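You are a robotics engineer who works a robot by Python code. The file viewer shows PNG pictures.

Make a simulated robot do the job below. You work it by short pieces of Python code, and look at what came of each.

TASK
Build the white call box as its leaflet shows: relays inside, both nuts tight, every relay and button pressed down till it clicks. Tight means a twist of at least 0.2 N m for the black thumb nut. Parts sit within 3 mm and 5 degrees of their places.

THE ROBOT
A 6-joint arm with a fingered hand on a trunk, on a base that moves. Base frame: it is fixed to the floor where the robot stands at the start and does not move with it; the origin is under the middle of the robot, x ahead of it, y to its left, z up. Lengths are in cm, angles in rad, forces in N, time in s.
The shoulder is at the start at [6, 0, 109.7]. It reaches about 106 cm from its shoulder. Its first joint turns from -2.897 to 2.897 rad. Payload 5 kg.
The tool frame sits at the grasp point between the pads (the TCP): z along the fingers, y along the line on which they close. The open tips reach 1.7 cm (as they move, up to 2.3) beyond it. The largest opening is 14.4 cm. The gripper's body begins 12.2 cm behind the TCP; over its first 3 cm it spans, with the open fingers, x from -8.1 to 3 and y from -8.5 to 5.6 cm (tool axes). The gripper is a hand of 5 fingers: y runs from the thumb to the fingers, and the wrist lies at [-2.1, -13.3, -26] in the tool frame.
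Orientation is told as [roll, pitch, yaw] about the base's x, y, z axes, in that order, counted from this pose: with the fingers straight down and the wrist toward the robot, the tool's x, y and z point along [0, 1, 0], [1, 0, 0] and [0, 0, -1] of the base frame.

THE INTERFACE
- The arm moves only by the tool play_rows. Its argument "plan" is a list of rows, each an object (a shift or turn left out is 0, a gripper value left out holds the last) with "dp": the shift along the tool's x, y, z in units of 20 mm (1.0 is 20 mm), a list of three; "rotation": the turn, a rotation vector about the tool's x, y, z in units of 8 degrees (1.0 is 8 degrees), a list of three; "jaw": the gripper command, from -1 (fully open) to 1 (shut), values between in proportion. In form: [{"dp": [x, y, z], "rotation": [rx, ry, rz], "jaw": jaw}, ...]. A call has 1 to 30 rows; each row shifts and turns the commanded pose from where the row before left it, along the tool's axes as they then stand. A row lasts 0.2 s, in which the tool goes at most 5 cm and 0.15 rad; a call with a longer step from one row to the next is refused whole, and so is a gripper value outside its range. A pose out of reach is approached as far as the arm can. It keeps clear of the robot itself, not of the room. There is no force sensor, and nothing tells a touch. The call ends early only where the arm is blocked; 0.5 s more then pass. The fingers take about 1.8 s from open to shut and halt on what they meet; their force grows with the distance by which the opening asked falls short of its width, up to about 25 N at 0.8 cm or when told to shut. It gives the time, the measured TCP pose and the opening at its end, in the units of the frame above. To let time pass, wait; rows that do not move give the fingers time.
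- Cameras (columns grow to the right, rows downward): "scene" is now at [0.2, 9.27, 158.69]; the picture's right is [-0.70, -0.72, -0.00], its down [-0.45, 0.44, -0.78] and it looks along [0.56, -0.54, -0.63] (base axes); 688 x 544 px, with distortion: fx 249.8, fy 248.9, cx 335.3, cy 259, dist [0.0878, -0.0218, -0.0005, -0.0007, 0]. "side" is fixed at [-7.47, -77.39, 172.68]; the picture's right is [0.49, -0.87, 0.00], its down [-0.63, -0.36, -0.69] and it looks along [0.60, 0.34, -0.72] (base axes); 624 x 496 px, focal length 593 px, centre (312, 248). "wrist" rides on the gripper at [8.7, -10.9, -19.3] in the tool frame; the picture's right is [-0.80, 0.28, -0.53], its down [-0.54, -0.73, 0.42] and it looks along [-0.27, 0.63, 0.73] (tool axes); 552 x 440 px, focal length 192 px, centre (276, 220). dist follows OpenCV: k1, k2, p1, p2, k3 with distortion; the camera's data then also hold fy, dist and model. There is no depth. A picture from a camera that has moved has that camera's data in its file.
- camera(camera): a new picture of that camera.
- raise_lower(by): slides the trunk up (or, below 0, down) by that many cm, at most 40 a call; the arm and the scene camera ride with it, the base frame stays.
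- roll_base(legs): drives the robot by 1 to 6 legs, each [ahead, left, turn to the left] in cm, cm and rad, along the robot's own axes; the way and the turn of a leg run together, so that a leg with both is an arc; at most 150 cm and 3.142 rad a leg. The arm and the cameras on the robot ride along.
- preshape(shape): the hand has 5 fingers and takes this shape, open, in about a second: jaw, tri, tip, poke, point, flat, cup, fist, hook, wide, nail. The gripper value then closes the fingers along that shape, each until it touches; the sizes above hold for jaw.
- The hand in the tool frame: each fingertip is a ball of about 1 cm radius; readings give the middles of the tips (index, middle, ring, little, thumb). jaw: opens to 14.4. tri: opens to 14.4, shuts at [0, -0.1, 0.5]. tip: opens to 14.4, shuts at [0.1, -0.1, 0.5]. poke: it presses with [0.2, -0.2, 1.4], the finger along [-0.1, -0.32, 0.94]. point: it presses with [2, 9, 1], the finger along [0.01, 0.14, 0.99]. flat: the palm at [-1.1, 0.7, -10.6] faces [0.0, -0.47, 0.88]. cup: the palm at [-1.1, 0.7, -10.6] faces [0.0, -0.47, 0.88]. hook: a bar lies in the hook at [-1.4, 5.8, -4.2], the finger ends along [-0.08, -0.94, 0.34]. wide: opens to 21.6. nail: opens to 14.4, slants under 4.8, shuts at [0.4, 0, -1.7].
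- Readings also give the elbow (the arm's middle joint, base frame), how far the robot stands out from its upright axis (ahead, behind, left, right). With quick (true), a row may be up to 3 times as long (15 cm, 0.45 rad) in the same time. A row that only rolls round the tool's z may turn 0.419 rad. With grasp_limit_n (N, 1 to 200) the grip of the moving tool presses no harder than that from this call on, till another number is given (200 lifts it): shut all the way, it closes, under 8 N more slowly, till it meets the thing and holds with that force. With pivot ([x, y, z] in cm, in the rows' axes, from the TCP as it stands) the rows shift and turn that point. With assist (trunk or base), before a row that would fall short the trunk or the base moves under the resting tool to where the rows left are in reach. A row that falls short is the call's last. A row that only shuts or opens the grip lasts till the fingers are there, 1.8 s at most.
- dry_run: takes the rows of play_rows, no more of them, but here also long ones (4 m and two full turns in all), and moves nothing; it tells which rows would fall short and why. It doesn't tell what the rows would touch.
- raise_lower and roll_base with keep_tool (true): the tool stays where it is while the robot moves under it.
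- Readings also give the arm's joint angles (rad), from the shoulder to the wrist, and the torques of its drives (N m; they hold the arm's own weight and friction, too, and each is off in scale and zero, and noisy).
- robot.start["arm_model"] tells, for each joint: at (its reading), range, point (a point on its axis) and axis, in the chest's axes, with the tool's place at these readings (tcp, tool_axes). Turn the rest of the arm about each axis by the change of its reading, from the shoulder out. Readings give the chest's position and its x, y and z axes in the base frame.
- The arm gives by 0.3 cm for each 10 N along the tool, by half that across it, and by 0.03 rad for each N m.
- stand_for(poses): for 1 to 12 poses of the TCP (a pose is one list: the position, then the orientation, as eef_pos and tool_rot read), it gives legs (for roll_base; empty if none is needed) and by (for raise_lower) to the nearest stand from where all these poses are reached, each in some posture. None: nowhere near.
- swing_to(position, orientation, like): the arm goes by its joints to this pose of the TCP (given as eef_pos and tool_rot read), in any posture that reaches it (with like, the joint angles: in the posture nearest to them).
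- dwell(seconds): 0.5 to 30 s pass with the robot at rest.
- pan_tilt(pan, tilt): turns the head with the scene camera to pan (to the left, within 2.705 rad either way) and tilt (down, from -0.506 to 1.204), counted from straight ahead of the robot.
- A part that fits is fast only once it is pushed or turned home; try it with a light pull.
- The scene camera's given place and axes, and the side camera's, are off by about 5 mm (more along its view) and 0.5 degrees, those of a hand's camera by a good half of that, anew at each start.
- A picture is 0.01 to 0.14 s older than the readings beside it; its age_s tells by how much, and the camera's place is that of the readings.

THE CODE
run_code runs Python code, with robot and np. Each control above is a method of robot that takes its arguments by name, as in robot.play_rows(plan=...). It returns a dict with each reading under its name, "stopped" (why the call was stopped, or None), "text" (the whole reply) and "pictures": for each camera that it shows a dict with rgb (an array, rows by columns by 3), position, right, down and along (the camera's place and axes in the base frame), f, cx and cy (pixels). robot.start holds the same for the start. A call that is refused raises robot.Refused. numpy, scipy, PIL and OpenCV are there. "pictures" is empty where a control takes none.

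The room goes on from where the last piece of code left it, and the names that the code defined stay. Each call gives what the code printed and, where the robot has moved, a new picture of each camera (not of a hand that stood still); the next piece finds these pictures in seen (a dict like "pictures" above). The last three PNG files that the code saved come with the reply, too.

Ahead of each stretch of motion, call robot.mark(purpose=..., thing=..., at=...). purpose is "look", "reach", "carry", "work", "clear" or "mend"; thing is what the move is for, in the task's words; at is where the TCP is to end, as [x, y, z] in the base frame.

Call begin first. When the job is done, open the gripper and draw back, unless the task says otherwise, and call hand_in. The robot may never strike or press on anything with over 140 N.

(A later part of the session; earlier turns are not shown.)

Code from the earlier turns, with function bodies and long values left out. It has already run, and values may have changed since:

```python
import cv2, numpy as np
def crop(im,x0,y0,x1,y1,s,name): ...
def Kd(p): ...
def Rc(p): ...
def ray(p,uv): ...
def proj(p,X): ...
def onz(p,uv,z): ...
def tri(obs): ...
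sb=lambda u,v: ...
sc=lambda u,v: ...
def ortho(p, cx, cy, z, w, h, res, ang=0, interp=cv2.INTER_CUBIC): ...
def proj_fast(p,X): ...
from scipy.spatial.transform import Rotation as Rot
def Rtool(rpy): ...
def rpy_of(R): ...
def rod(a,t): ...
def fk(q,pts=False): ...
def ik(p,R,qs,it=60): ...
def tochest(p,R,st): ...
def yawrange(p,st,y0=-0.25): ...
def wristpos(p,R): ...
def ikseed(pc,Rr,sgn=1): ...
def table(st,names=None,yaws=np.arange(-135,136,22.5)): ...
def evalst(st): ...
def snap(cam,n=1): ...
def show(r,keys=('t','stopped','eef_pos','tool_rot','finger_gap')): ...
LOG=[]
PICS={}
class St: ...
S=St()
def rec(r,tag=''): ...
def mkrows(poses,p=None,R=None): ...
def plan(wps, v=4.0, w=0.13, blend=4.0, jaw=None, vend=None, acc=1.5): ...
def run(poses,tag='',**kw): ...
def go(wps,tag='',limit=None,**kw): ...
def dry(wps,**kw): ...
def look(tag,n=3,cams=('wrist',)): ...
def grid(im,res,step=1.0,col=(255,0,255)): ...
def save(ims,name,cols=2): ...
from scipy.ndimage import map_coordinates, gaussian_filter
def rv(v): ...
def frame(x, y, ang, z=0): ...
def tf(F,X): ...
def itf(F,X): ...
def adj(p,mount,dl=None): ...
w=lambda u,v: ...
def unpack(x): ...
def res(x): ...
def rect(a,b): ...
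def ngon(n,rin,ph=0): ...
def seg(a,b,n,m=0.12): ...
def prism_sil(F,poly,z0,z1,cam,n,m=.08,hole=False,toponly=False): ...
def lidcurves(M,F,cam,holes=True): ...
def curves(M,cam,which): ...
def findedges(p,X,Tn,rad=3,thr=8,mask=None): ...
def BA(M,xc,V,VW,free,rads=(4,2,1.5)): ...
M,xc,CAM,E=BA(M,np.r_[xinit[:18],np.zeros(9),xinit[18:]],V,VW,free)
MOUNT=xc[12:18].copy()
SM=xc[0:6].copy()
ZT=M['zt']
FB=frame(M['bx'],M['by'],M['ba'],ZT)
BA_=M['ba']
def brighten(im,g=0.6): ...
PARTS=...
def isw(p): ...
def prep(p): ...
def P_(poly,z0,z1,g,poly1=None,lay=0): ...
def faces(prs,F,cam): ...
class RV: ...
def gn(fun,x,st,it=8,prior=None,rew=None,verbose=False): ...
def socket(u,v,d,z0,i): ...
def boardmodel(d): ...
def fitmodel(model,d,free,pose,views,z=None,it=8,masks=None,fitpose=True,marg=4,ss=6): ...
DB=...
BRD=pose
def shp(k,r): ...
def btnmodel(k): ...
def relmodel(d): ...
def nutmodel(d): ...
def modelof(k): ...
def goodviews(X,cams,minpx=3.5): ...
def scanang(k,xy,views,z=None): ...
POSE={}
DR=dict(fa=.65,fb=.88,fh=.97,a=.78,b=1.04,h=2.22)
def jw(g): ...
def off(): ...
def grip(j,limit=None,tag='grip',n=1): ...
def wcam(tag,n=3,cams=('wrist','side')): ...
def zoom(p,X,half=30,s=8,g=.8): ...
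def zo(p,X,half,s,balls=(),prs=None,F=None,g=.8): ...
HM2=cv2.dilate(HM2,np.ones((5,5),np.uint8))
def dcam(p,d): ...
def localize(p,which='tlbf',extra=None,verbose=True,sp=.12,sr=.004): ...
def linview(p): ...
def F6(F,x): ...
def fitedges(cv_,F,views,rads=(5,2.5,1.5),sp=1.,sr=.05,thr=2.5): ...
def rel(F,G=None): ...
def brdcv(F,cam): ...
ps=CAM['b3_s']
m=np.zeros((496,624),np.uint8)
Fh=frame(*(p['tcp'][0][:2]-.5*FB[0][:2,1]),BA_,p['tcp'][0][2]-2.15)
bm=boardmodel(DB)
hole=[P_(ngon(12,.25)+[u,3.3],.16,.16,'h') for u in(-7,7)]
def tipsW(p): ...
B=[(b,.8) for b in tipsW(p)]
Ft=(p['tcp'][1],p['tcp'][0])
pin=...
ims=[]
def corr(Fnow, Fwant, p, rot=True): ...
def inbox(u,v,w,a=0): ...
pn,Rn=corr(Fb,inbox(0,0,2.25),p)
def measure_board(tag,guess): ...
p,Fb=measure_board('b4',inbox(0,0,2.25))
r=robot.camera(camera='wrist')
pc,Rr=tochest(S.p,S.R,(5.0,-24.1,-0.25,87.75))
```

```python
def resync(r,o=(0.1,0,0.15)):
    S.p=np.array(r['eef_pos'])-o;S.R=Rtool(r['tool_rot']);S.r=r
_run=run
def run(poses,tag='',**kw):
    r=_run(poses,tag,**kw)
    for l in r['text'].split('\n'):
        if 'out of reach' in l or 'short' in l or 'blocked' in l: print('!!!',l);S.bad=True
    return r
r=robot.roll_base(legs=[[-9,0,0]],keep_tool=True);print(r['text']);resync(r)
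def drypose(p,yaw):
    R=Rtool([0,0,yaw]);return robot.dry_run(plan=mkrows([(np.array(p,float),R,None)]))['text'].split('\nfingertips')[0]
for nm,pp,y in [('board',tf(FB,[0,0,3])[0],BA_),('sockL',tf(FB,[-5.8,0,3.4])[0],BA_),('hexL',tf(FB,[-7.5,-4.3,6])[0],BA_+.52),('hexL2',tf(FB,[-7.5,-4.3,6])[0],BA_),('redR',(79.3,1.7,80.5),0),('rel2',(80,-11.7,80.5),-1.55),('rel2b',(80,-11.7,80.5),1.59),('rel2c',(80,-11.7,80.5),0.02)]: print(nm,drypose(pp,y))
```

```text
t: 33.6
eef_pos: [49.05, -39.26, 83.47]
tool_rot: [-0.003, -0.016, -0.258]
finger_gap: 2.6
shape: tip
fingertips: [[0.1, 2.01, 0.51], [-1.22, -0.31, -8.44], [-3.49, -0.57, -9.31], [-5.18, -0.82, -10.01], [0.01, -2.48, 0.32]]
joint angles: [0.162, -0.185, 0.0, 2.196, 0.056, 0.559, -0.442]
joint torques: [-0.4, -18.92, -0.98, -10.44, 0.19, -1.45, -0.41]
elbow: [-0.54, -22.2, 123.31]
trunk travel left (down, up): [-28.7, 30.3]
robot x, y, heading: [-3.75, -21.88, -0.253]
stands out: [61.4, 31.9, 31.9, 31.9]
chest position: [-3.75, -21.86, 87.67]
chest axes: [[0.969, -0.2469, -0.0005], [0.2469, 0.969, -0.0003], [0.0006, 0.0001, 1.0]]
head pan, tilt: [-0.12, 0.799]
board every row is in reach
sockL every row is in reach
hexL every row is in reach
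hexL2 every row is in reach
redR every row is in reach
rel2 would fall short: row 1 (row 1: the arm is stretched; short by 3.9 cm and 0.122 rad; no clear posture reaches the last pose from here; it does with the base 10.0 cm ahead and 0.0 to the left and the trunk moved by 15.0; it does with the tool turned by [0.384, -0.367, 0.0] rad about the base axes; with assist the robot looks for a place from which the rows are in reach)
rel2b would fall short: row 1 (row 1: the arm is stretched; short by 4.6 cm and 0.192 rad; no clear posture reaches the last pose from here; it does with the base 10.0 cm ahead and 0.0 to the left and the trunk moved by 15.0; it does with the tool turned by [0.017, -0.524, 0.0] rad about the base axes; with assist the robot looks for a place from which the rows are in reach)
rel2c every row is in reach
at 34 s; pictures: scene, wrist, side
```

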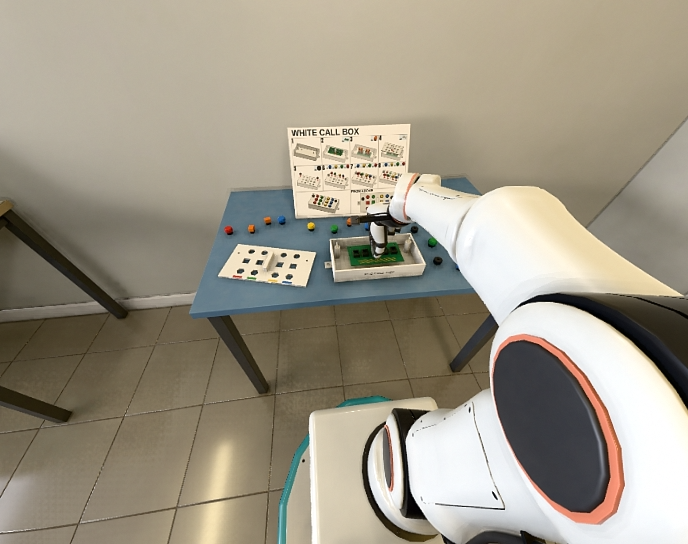

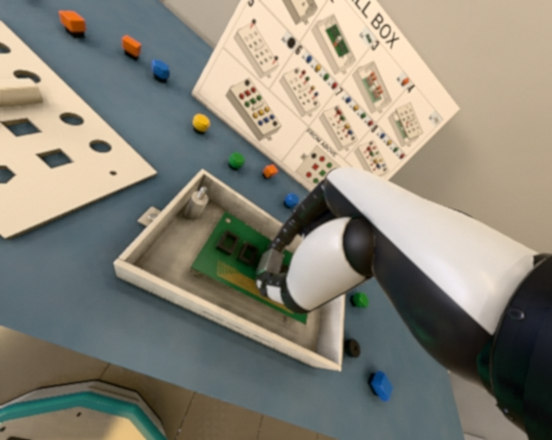

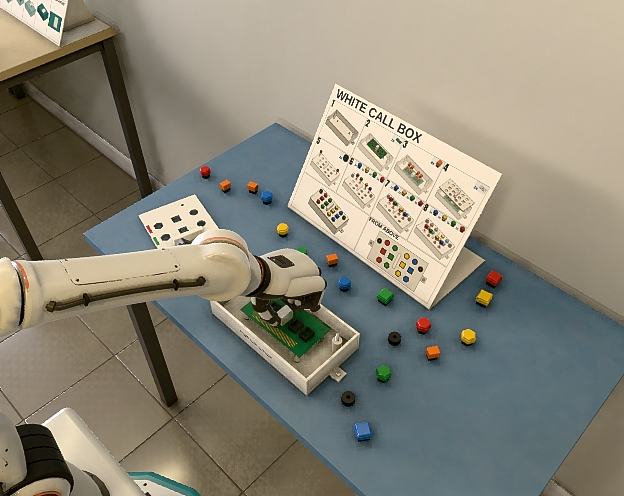

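```python
def inhand(F,p): t,R=p['tcp'];return (R.T@F[0],R.T@(F[1]-t))
def fromhand(Hh,p): t,R=p.get('tcp',p['meas']);return (R@Hh[0],t+R@Hh[1])
Hb=inhand(fitedges(brdcv,Fh,[CAM['b3'],CAM['b3_s']]),CAM['b3']);print(Hb[1])
def measure_board(tag,Hb):
    p=wcam(tag);p['mask']=HM2;p=localize(p);CAM[tag]=p;ps=CAM[tag+'_s'];ps['mask']=m
    Fb=fitedges(brdcv,fromhand(Hb,p),[p,ps]);print(rel(Fb),inhand(Fb,p)[1])
    save([zo(p,Fb[1],70,5,(),bm[:1]+hole,Fb),zo(ps,Fb[1],50,7,(),bm[:1]+hole,Fb)],'a.png');return p,Fb
p,Fb=measure_board('b5',Hb)
```

```text
fit [(79, 0.08), (84, 0.07)] sd [0.009 0.013 0.026 0.003 0.004 0.002]
[-0.077  0.167  2.392]
loc 265 med 0.12 [ 0.04 -0.02 -0.09] [-0.001 -0.002  0.   ] 0.6
fit [(78, 0.15), (79, 0.14)] sd [0.009 0.016 0.031 0.005 0.004 0.002]
(array([0.098, 0.454, 2.805]), array([-0.008,  0.005,  0.017])) [-0.043  0.281  2.352]
at 34 s; pictures: a.png
```

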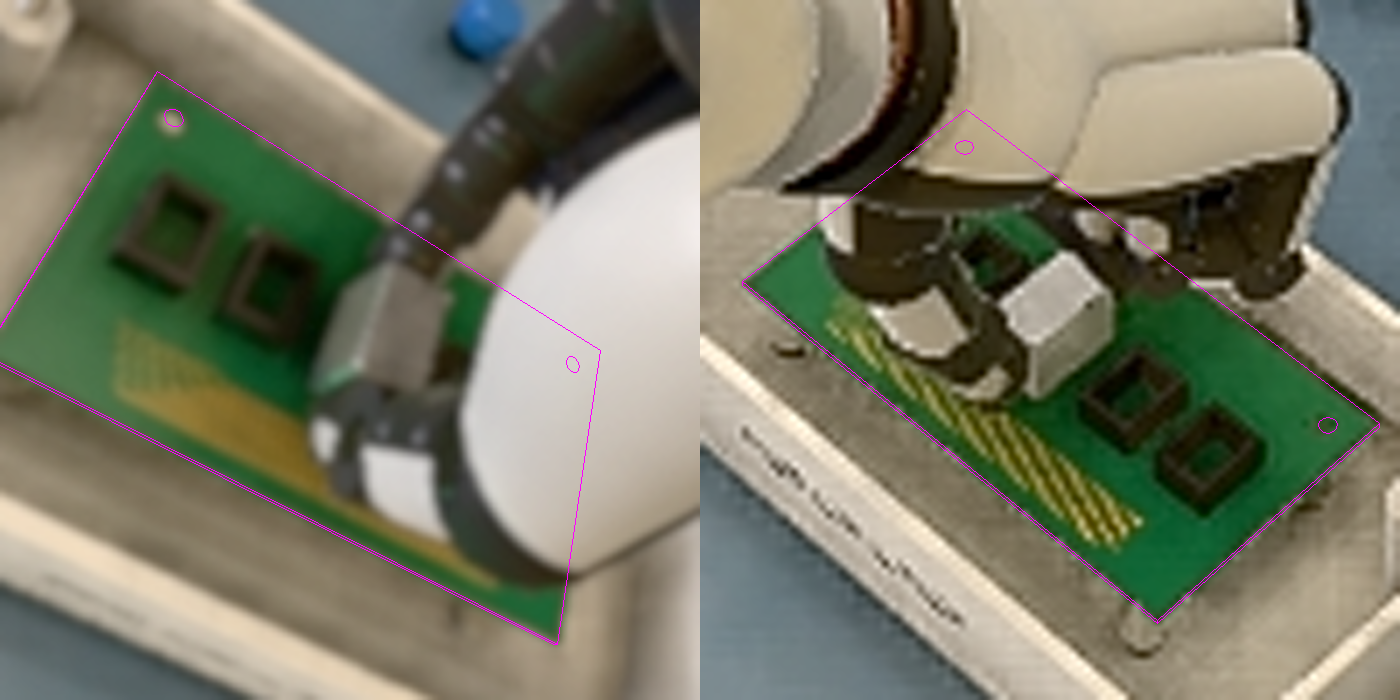

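```python
Hb=inhand(Fb,p)
pn,Rn=corr(Fb,inbox(0,0,2.1),p)
r=go([(pn,Rn)],v=.6,tag='align');print(r['fingertips'])
hole=[P_(ngon(12,.25)+[u,3.2],.16,.16,'h') for u in(-7,7)]
p,Fb=measure_board('b6',Hb)
save([grid(brighten(ortho(c,M['bx'],M['by'],Fb[1][2]+.16,20,12,38,M['ba'])),38) for c in (p,CAM['b6_s'])],'b.png')
```

```text
align t 34.5 stop None pos [48.75, -39.03, 82.66] rot [-0.004, -0.025, -0.275] gap 2.6 | meas-cmd [ 0.23 -0.    0.05] [ 0.003 -0.002  0.   ]
[[0.1, 2.01, 0.51], [-1.22, -0.31, -8.44], [-3.49, -0.57, -9.31], [-5.18, -0.82, -10.01], [0.01, -2.48, 0.32]]
loc 265 med 0.10 [-0.05  0.24 -0.06] [ 0.002 -0.002  0.001] 0.62
fit [(78, 0.11), (81, 0.23)] sd [0.009 0.015 0.029 0.004 0.004 0.003]
(array([-0.057, -0.031,  2.179]), array([-0.016, -0.004, -0.002])) [-0.262  0.291  2.2  ]
at 34 s; pictures: scene, wrist, side, a.png, b.png
```

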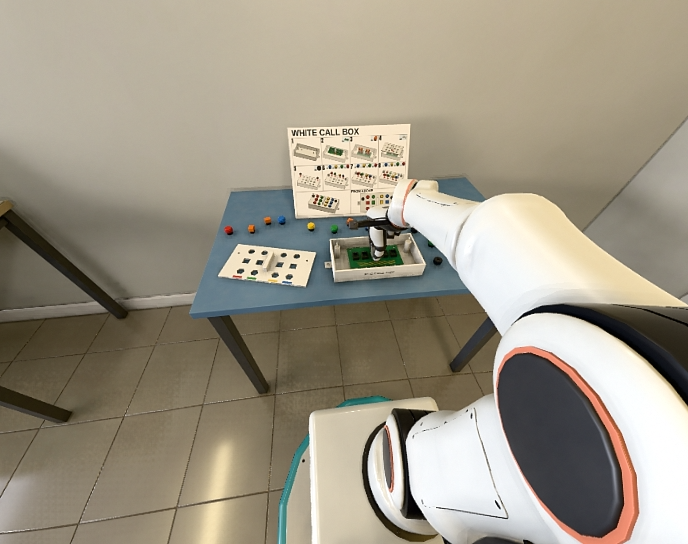

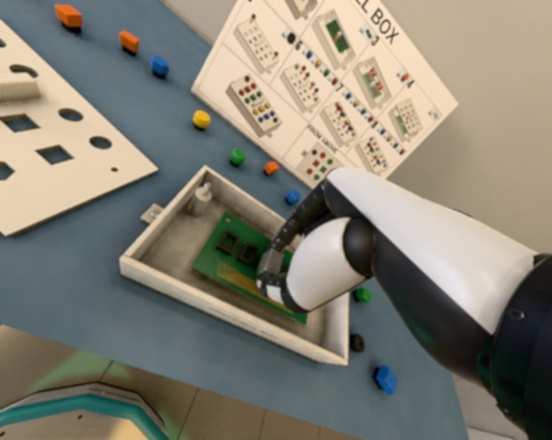

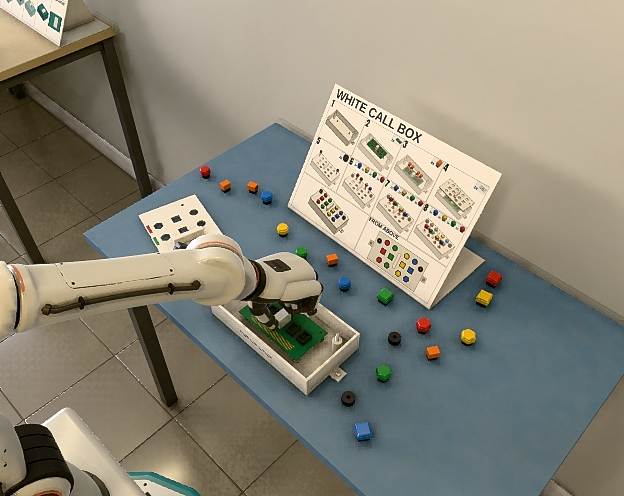

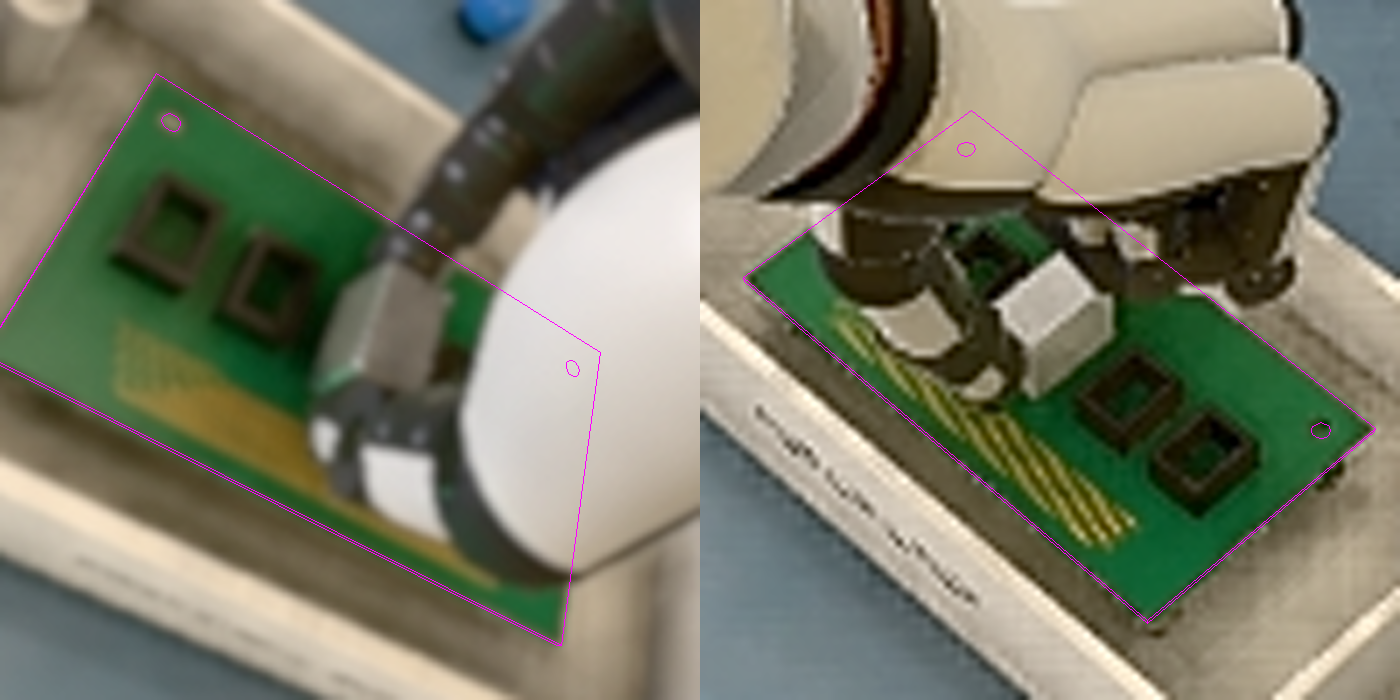

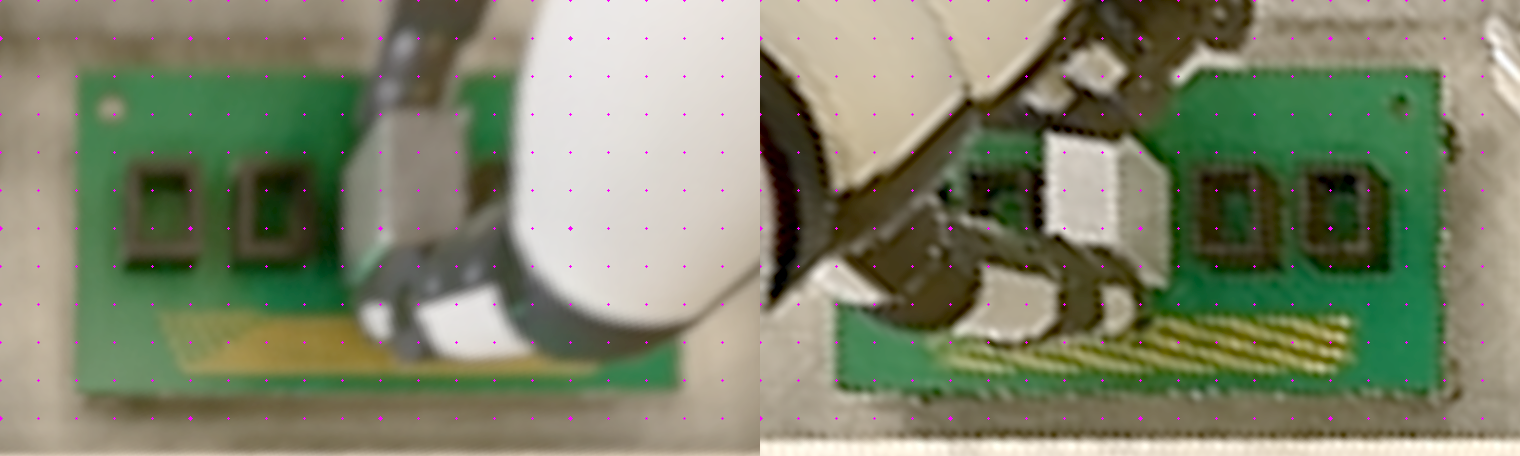

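```python
cs=[]
for k in ('w1','w2','w3','w4','b0','b1','b2','b3','b4','b5','b6'):
    q=PICS[k];t,R=q['meas'];c=R.T@(q['position']-t);Rr=Rc(q)@R;cs.append((c,Rr));print(k,c,Rot.from_matrix(Rr@cs[0][1].T).as_rotvec())
```

```text
w1 [  8.755 -10.952 -19.337] [0. 0. 0.]
w2 [  8.683 -10.923 -19.271] [0.001 0.006 0.004]
w3 [  8.849 -10.779 -19.259] [0.001 0.004 0.004]
w4 [  8.738 -10.937 -19.344] [-0.001  0.001  0.003]
b0 [  8.765 -10.978 -19.258] [-0.001  0.002  0.003]
b1 [  8.634 -11.014 -19.177] [0.    0.001 0.003]
b2 [  8.722 -10.777 -19.317] [-0.001  0.002  0.001]
b3 [  8.735 -10.91  -19.29 ] [0.002 0.002 0.006]
b4 [  8.68  -10.948 -19.316] [0.001 0.002 0.004]
b5 [  8.75  -10.838 -19.362] [0.002 0.003 0.004]
b6 [  8.6   -10.819 -19.451] [0.002 0.001 0.006]
at 34 s; pictures: none, as the robot has not moved
```

```python
CT=np.mean([c for c,_ in cs],0);RT=Rot.from_matrix([R for _,R in cs]).mean().as_matrix()
def wcam(tag,n=3,cams=('wrist','side')):
    robot.camera(camera='wrist')
    look(tag,n,cams);q=PICS[tag];R=Rc(q).T@RT;q['meas0']=q['meas'];q['meas']=(q['position']-R@CT,R)
    p=adj(q,MOUNT);CAM[tag]=p
    if 'side' in cams: CAM[tag+'_s']=adj(PICS[tag+'_side'],SM)
    return p
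p,Fb=measure_board('b7',Hb);Hb=inhand(Fb,p)
pn,Rn=corr(Fb,inbox(0,0,1.9),p,rot='yaw');pe=pn-[0,0,.95]
r=run([(pn,Rn,None),(pn-[0,0,.3],Rn,None),(pn-[0,0,.6],Rn,None),(pe,Rn,None),(pe,Rn,None)],'lower');print(r['fingertips'],r['joint torques'])
p,Fb=measure_board('b8',Hb)
save([grid(brighten(ortho(c,M['bx'],M['by'],Fb[1][2]+.16,20,12,38,M['ba'])),38) for c in (p,CAM['b8_s'])],'b.png')
```

```text
loc 264 med 0.10 [-0.05  0.24 -0.07] [ 0.002 -0.002  0.001] 0.61
fit [(78, 0.1), (81, 0.24)] sd [0.009 0.015 0.029 0.004 0.004 0.002]
(array([-0.058, -0.03 ,  2.179]), array([-0.016, -0.003, -0.001])) [-0.08   0.227  2.359]
lower t 35.6 stop None pos [48.65, -39.26, 81.44] rot [-0.004, -0.023, -0.275] gap 2.59 | meas-cmd [ 0.11 -0.17  0.06] [ 0.004 -0.    -0.001]
[[0.1, 2.01, 0.51], [-1.22, -0.31, -8.44], [-3.49, -0.57, -9.31], [-5.18, -0.82, -10.01], [0.01, -2.48, 0.32]] [0.75, -18.3, -0.37, -10.3, 0.11, -1.48, -0.46]
loc 248 med 0.11 [ 0.04 -0.09 -0.22] [ 0.001 -0.002 -0.   ] 0.59
fit [(82, 0.14), (88, 0.48)] sd [0.011 0.017 0.038 0.009 0.005 0.002]
(array([ 0.074, -0.034,  0.264]), array([ 0.207, -0.016,  0.001])) [-0.096  0.125  2.946]
at 36 s; pictures: scene, wrist, side, a.png, b.png
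```

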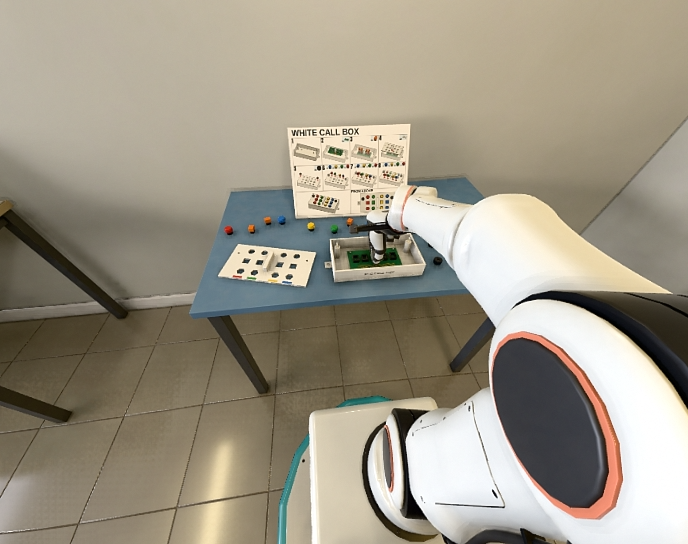

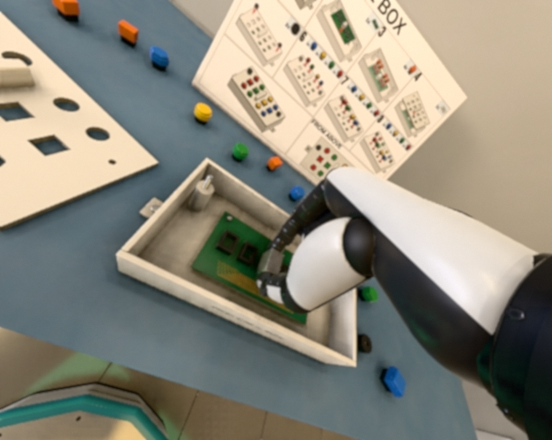

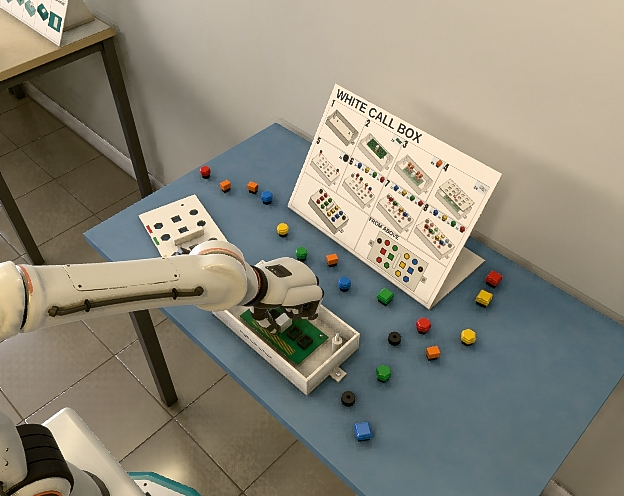

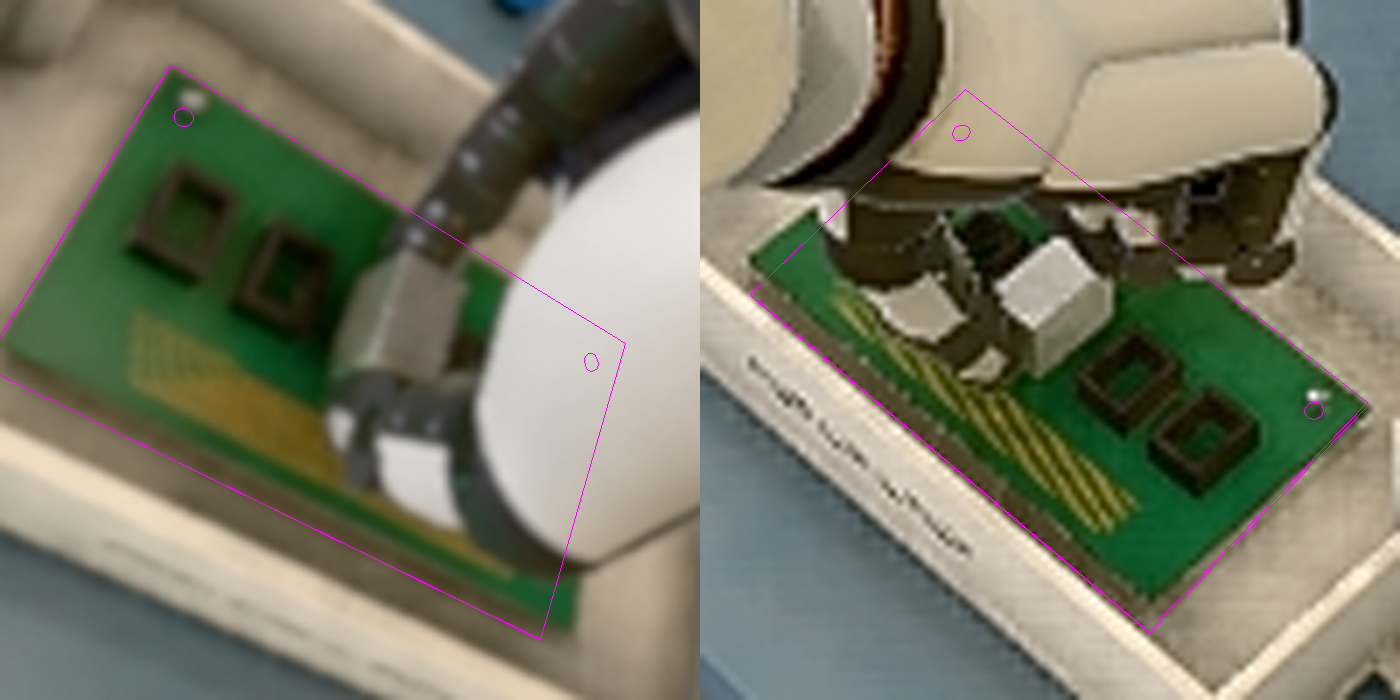

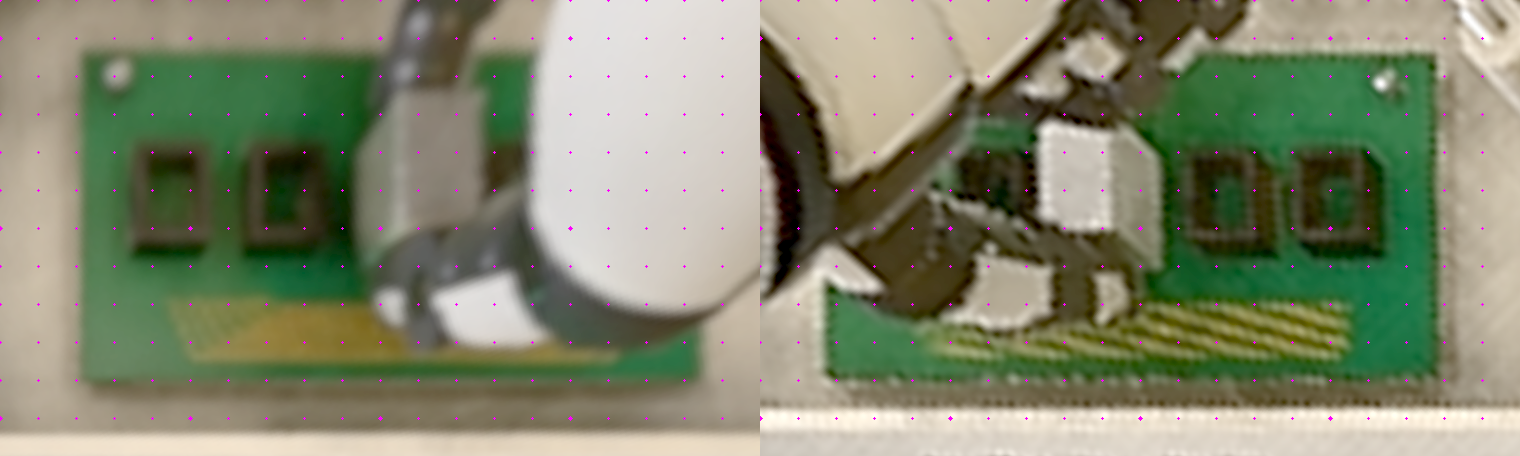

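```python
robot.mark(purpose='clear',thing='green board',at=[52,-36,87])
run([(S.p-[0,0,.08],S.R,None),(S.p-[0,0,.08],S.R,jw(4.4))],'open');print(S.r['fingertips'])
go([(S.p+[0,0,4.5],None),((53,-35.5,87.5),-0.22)],v=2.5,tag='up',jaw=jw(3.6),blend=2);print(S.r['fingertips'])
p=localize(wcam('b9',4));CAM['b9']=p
save([grid(brighten(ortho(c,M['bx'],M['by'],ZT+z,20,12,38,M['ba'])),38) for z in(1.06,2.0) for c in (p,CAM['b9_s'])],'b.png')
```

```text
open t 37.3 stop None pos [48.61, -39.22, 81.4] rot [-0.004, -0.023, -0.275] gap 4.52 | meas-cmd [ 0.07 -0.13  0.1 ] [ 0.004 -0.    -0.001]
[[0.02, 3.31, 0.61], [-1.2, -0.5, -7.23], [-3.52, -0.9, -8.4], [-5.18, -1.11, -8.9], [-0.06, -3.29, 0.38]]
up t 39.0 stop None pos [53.1, -35.57, 87.54] rot [0.0, 0.001, -0.22] gap 3.67 | meas-cmd [ 0.1  -0.07  0.04] [0.    0.001 0.   ]
[[0.01, 2.79, 0.42], [-1.23, -0.51, -6.68], [-3.46, -0.99, -7.8], [-5.1, -1.04, -8.79], [0.07, -2.85, 0.41]]
loc 321 med 0.12 [-0.09 -0.04 -0.11] [ 0.001 -0.001  0.001] 0.58
at 39 s; pictures: scene, wrist, side, b.png
```

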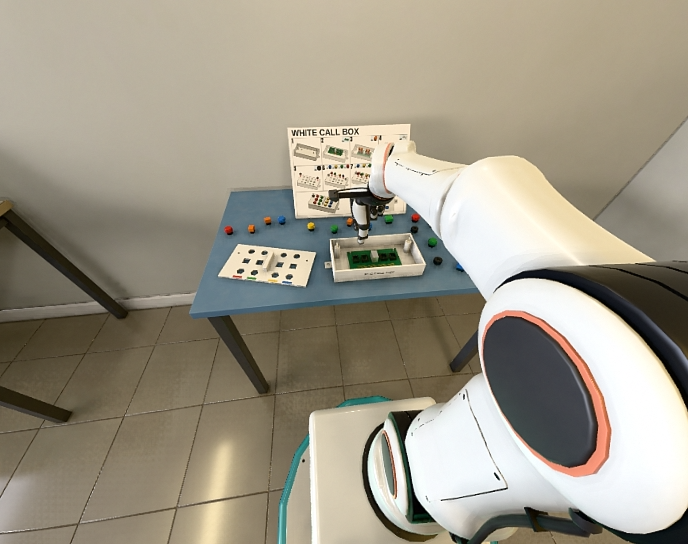

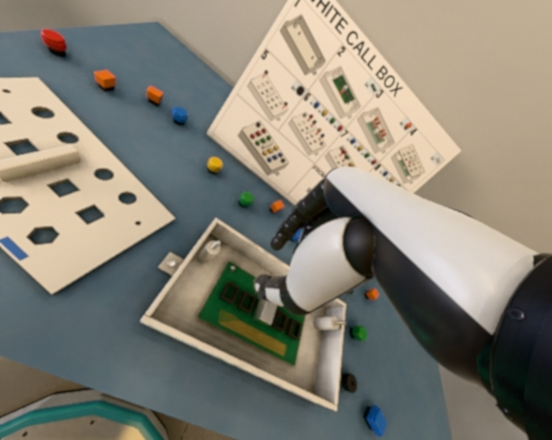

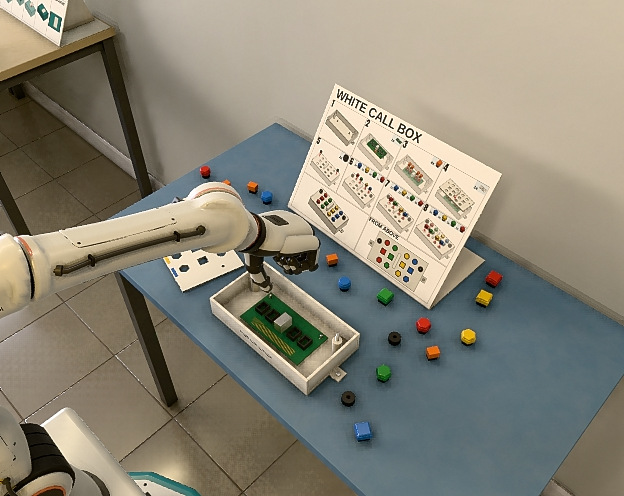

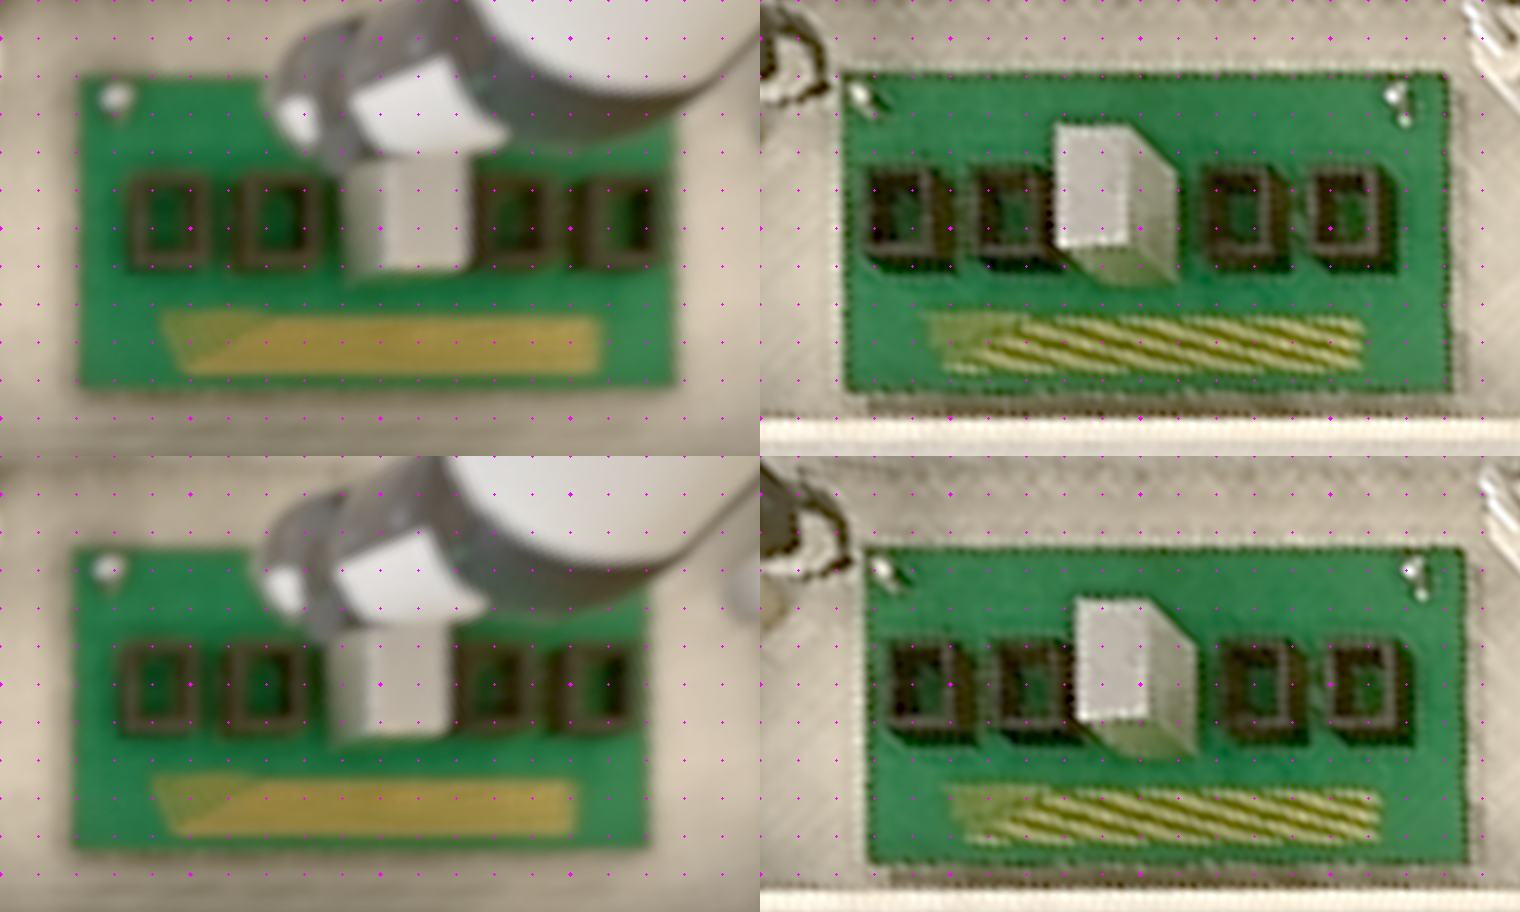

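```python
HAND3=np.array([(270,248),(275,232),(295,198),(322,172),(335,160),(365,162),(552,232),(552,440),(470,440),(400,370),(366,292),(330,305),(305,316),(270,306),(255,295),(253,280),(260,273),(286,274),(291,250)],np.int32)
HM3=np.zeros((440,552),np.uint8);cv2.fillPoly(HM3,[HAND3],1);HM3=cv2.dilate(HM3,np.ones((5,5),np.uint8))
def socket(u,v,d,z0,i):
    a,b,t,h=d['so_a'],d['so_b'],d['so_t'],d['so_h'];o=[]
    for j,(cx,cy,ha,hb) in enumerate(((0,b-t/2,a,t/2),(0,-b+t/2,a,t/2),(a-t/2,0,t/2,b-t),(-a+t/2,0,t/2,b-t))): o.append(dict(P_(rect(ha,hb)+[u+cx,v+cy],z0,z0+h,'sock',lay=3),id=j))
    for j,(cx,cy,ha,hb) in enumerate(((0,b-t/2,a,t/2),(0,-b+t/2,a,t/2),(a-t/2,0,t/2,b-t),(-a+t/2,0,t/2,b-t))): o.append(P_(rect(ha,hb)+[u+cx,v+cy],z0+h,z0+h,'rim',lay=3.5))
    o.append(P_(rect(a-t,b-t)+[u,v],z0,z0,'pit',lay=2));return o
def boardmodel(d):
    t=d['t'];o=[P_(rect(d['L']/2,d['W']/2),0,t,'pcb')]
    o.append(P_([[-5.1,-3.8],[5.8,-3.8],[5.8,-2.25],[-5.75,-2.25]],t,t,'gold',lay=1))
    for i,u in enumerate((-d['s2'],-d['s1'],d['s1'],d['s2'])): o+=socket(u,d['sv'],d,t,i)
    o.append(P_(rect(d['ka'],d['kb'])+[0,d['kv']],t,t+d['kh'],'blk',lay=4))
    return o
DB.update(so_a=1.05,so_b=1.3,so_t=.3,so_h=.8,dz=.7,sv=.2,kv=.1)
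fr=[k for k in DB if k!='t']
pose,DB2,sd,rms,ims=fitmodel(boardmodel,DB,fr,[M['bx'],M['by'],M['ba']],[CAM['b9'],CAM['b9_s'],CAM['b8']],masks=[HM3,None,HM2],ss=6,marg=2,it=10)
print(rel(frame(*pose,ZT)),{k:round(float(v),3) for k,v in DB2.items()},rms);save(ims,'a.png')
```

```text
(array([ 0.019, -0.061,  0.   ]), array([0.   , 0.   , 0.001])) {'t': 0.16, 'L': 15.901, 'W': 8.656, 's1': 2.775, 's2': 5.623, 'sv': 0.003, 'so_a': 1.193, 'so_b': 1.245, 'so_t': 0.42, 'so_h': 1.462, 'ka': 0.934, 'kb': 1.506, 'kv': 0.029, 'kh': 2.31, 'dz': 0.73} 0.019729311311837982
at 39 s; pictures: a.png
```

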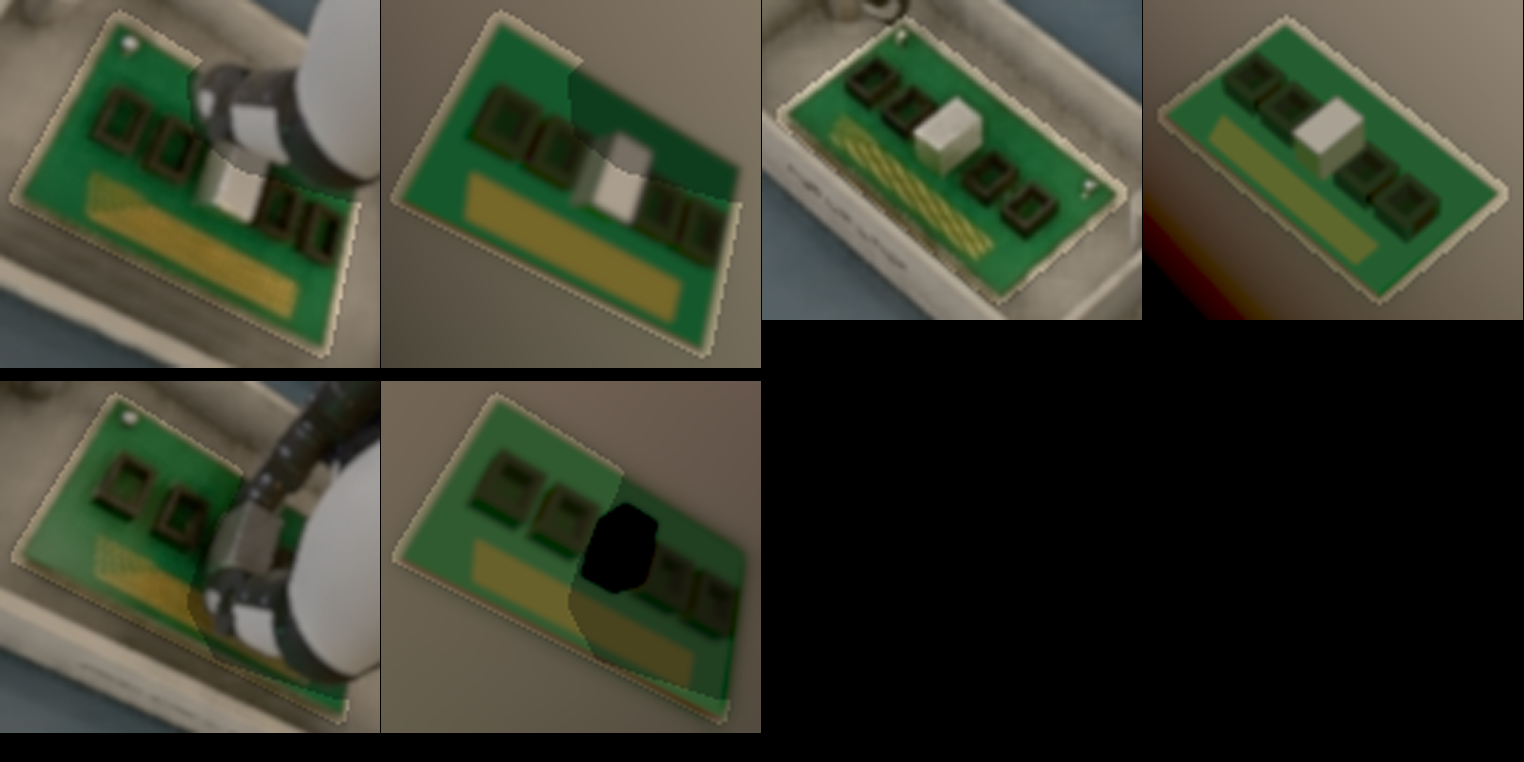

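```python
def ringscore(p,F,u,v,w,a,b):
    t=np.linspace(-.8,.8,9);pts=[];
    def ring(a,b): return np.vstack([np.c_[t*a,0*t+b],np.c_[t*a,0*t-b],np.c_[0*t+a,t*b],np.c_[0*t-a,t*b]])
    o=[]
    for d in(0,-.27,.27):
        uv=proj_fast(p,tf(F,np.c_[ring(a+d,b+d)+[u,v],np.full(36,w)]));o.append(map_coordinates(p['red'],[uv[:,1],uv[:,0]],order=3,prefilter=False).mean())
    return o[0]-(o[1]+o[2])/2
from scipy.optimize import minimize
from scipy.ndimage import spline_filter
Fb0=frame(*BRD,ZT);Fb1=frame(M['bx'],M['by'],M['ba'],ZT+.7)
for nm,F,us in(('b9',Fb1,(-5.7,-2.85,5.7)),('b9_s',Fb1,(-5.7,2.85,5.7)),('w4',Fb0,(-5.7,-2.85)),('b0',Fb0,(-5.7,-2.85))):
    p=CAM[nm];p['red']=spline_filter(p['rgb'][...,0].astype(float))
    for u in us:
        out=[]
        for w_ in(.9,1.1):
            s=minimize(lambda x:-ringscore(p,F,x[0],x[1],w_,x[2],x[3]),[u,.1,.85,1.1],method='Nelder-Mead',options=dict(initial_simplex=np.array([u,.1,.85,1.1])+np.vstack([np.zeros(4),np.eye(4)*.1])))
            out.append(s.x.round(2))
        print(nm,out,round(-s.fun,1))
def enh(im): r=im[...,0].astype(float);return np.dstack([np.clip((r-5)*4,0,255)]*3).astype(np.uint8)
save([grid(enh(ortho(CAM[k],M['bx'],M['by'],ZT+1.7,16,5,90,M['ba'])),90,.5) for k in('b9','b9_s')],'a.png',1)
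```

```text
b9 [array([-5.64,  0.09,  0.8 ,  1.06]), array([-5.69,  0.03,  0.8 ,  1.05])] 13.5
b9 [array([-2.79,  0.08,  0.79,  1.05]), array([-2.87,  0.02,  0.78,  1.04])] 12.5
b9 [array([6.14, 0.07, 0.69, 1.03]), array([6.  , 0.01, 0.68, 1.02])] 7.1
b9_s [array([-5.63,  0.33,  0.78,  1.15]), array([-5.8 ,  0.25,  1.08,  1.16])] 11.5
b9_s [array([2.8 , 0.21, 0.76, 1.03]), array([2.91, 0.12, 0.76, 1.02])] 15.0
b9_s [array([5.58, 0.21, 0.79, 1.03]), array([5.68, 0.12, 0.78, 1.03])] 28.4
w4 [array([-5.83,  0.36,  0.86,  1.05]), array([-5.85,  0.27,  0.85,  1.04])] 9.5
w4 [array([-2.94,  0.38,  0.79,  1.06]), array([-2.98,  0.28,  0.78,  1.05])] 8.4
b0 [array([-5.92,  0.22,  0.86,  1.05]), array([-5.94,  0.11,  0.85,  1.04])] 11.4
b0 [array([-3.01,  0.21,  0.79,  1.08]), array([-3.07,  0.11,  0.78,  1.07])] 8.6
at 39 s; pictures: a.png
```

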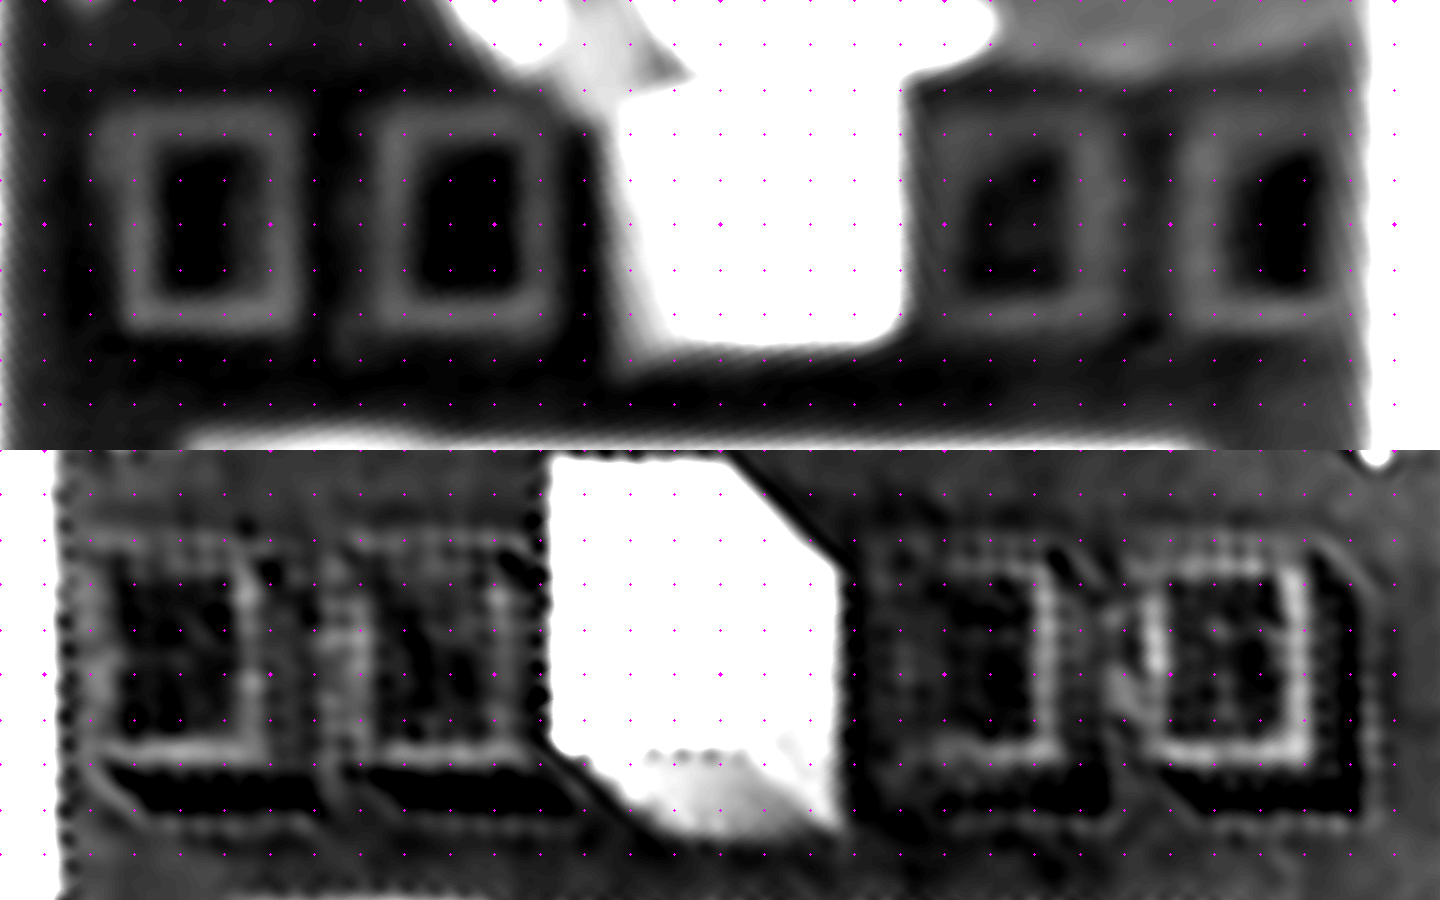

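```python
SOCK={1:-5.78,2:-2.97,3:3.0,4:5.8};RIM=2.0
for k in PARTS:
    if k in POSE and k!='nut2': continue
    vs=goodviews(PARTS[k],[CAM[c] for c in(('S0','w1') if k=='nut2' else ('S0','w1','w2','w3','b9'))],3.);mo,d=modelof(k)
    a=scanang(k,PARTS[k][:2],vs);pose,e,sd,rms,im=fitmodel(mo,d,[],[*PARTS[k][:2],a],vs);POSE[k]=pose;print(k,len(vs),pose,sd,round(rms,4))
OFF=np.array([0.08,-0.08,0.03])
def gpose(k,yaw,h,dy=.2):
    R=Rtool([0,0,yaw]);return np.r_[POSE[k][:2],ZT+h]-R[:,1]*dy,R
k='rel2';g,Rg=gpose(k,POSE[k][2]+np.pi/2,2.2)
robot.mark(purpose='reach',thing='orange relay',at=list(map(float,g)))
go([((72,-14.5,87),-0.05),(g-OFF+[0,0,4],Rg),(g-OFF,Rg)],v=3.5,tag='to '+k,blend=3);print(S.r['fingertips'])
p=wcam('r2a');p['mask']=HM3
def fit_on_table(k,p):
    mo,d=modelof(k);pose,e,sd,rms,im=fitmodel(mo,d,[],POSE[k],[p],marg=3);t,R=p['meas']
    print(k,'pose',pose,'was',POSE[k],'in tool',R.T@(np.r_[pose[:2],ZT]-t),'dyaw',round(pose[2]-rpy_of(R)[2],3));return pose,im[0]
pose,im=fit_on_table(k,p)
save([zo(p,p['meas'][0],36,10,[(b,.8) for b in tipsW(p)],relmodel(DR),frame(*pose,ZT)),zo(CAM['r2a_s'],p['meas'][0],24,15,[(b,.8) for b in tipsW(p)])],'a.png');save([im],'b.png',1)
```

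```text
bluR 3 [ 64.107 -44.58    0.033] [0.01  0.01  0.016] 0.015
redH 2 [ 62.143 -62.684   0.21 ] [0.008 0.008 0.011] 0.0175
nut1 2 [ 57.101 -58.983   0.   ] [0.012 0.011 0.026] 0.0134
rel4 2 [ 57.224 -66.556  -0.834] [0.006 0.006 0.008] 0.0155
yelH 1 [ 63.901 -71.085  -0.145] [0.007 0.007 0.011] 0.0178
yelS 1 [ 74.436 -70.687  -0.092] [0.007 0.007 0.007] 0.0181
nut2 2 [ 41.424 -57.161  -0.04 ] [0.011 0.011 0.027] 0.0126
redS 1 [ 80.37  -70.805  -0.184] [0.011 0.009 0.008] 0.0152
to rel2 t 42.8 stop None pos [79.93, -11.72, 80.3] rot [-0.001, 0.0, 0.021] gap 3.67 | meas-cmd [ 0.13 -0.06 -0.1 ] [-0.001 -0.     0.   ]
[[0.01, 2.79, 0.42], [-1.23, -0.51, -6.68], [-3.46, -0.99, -7.8], [-5.1, -1.04, -8.79], [0.07, -2.85, 0.41]]
rel2 pose [ 79.978 -11.721  -1.548] was [ 80.077 -11.741  -1.55 ] in tool [-0.057  0.082  2.133] dyaw -1.566
at 43 s; pictures: scene, wrist, side, a.png, b.png
```

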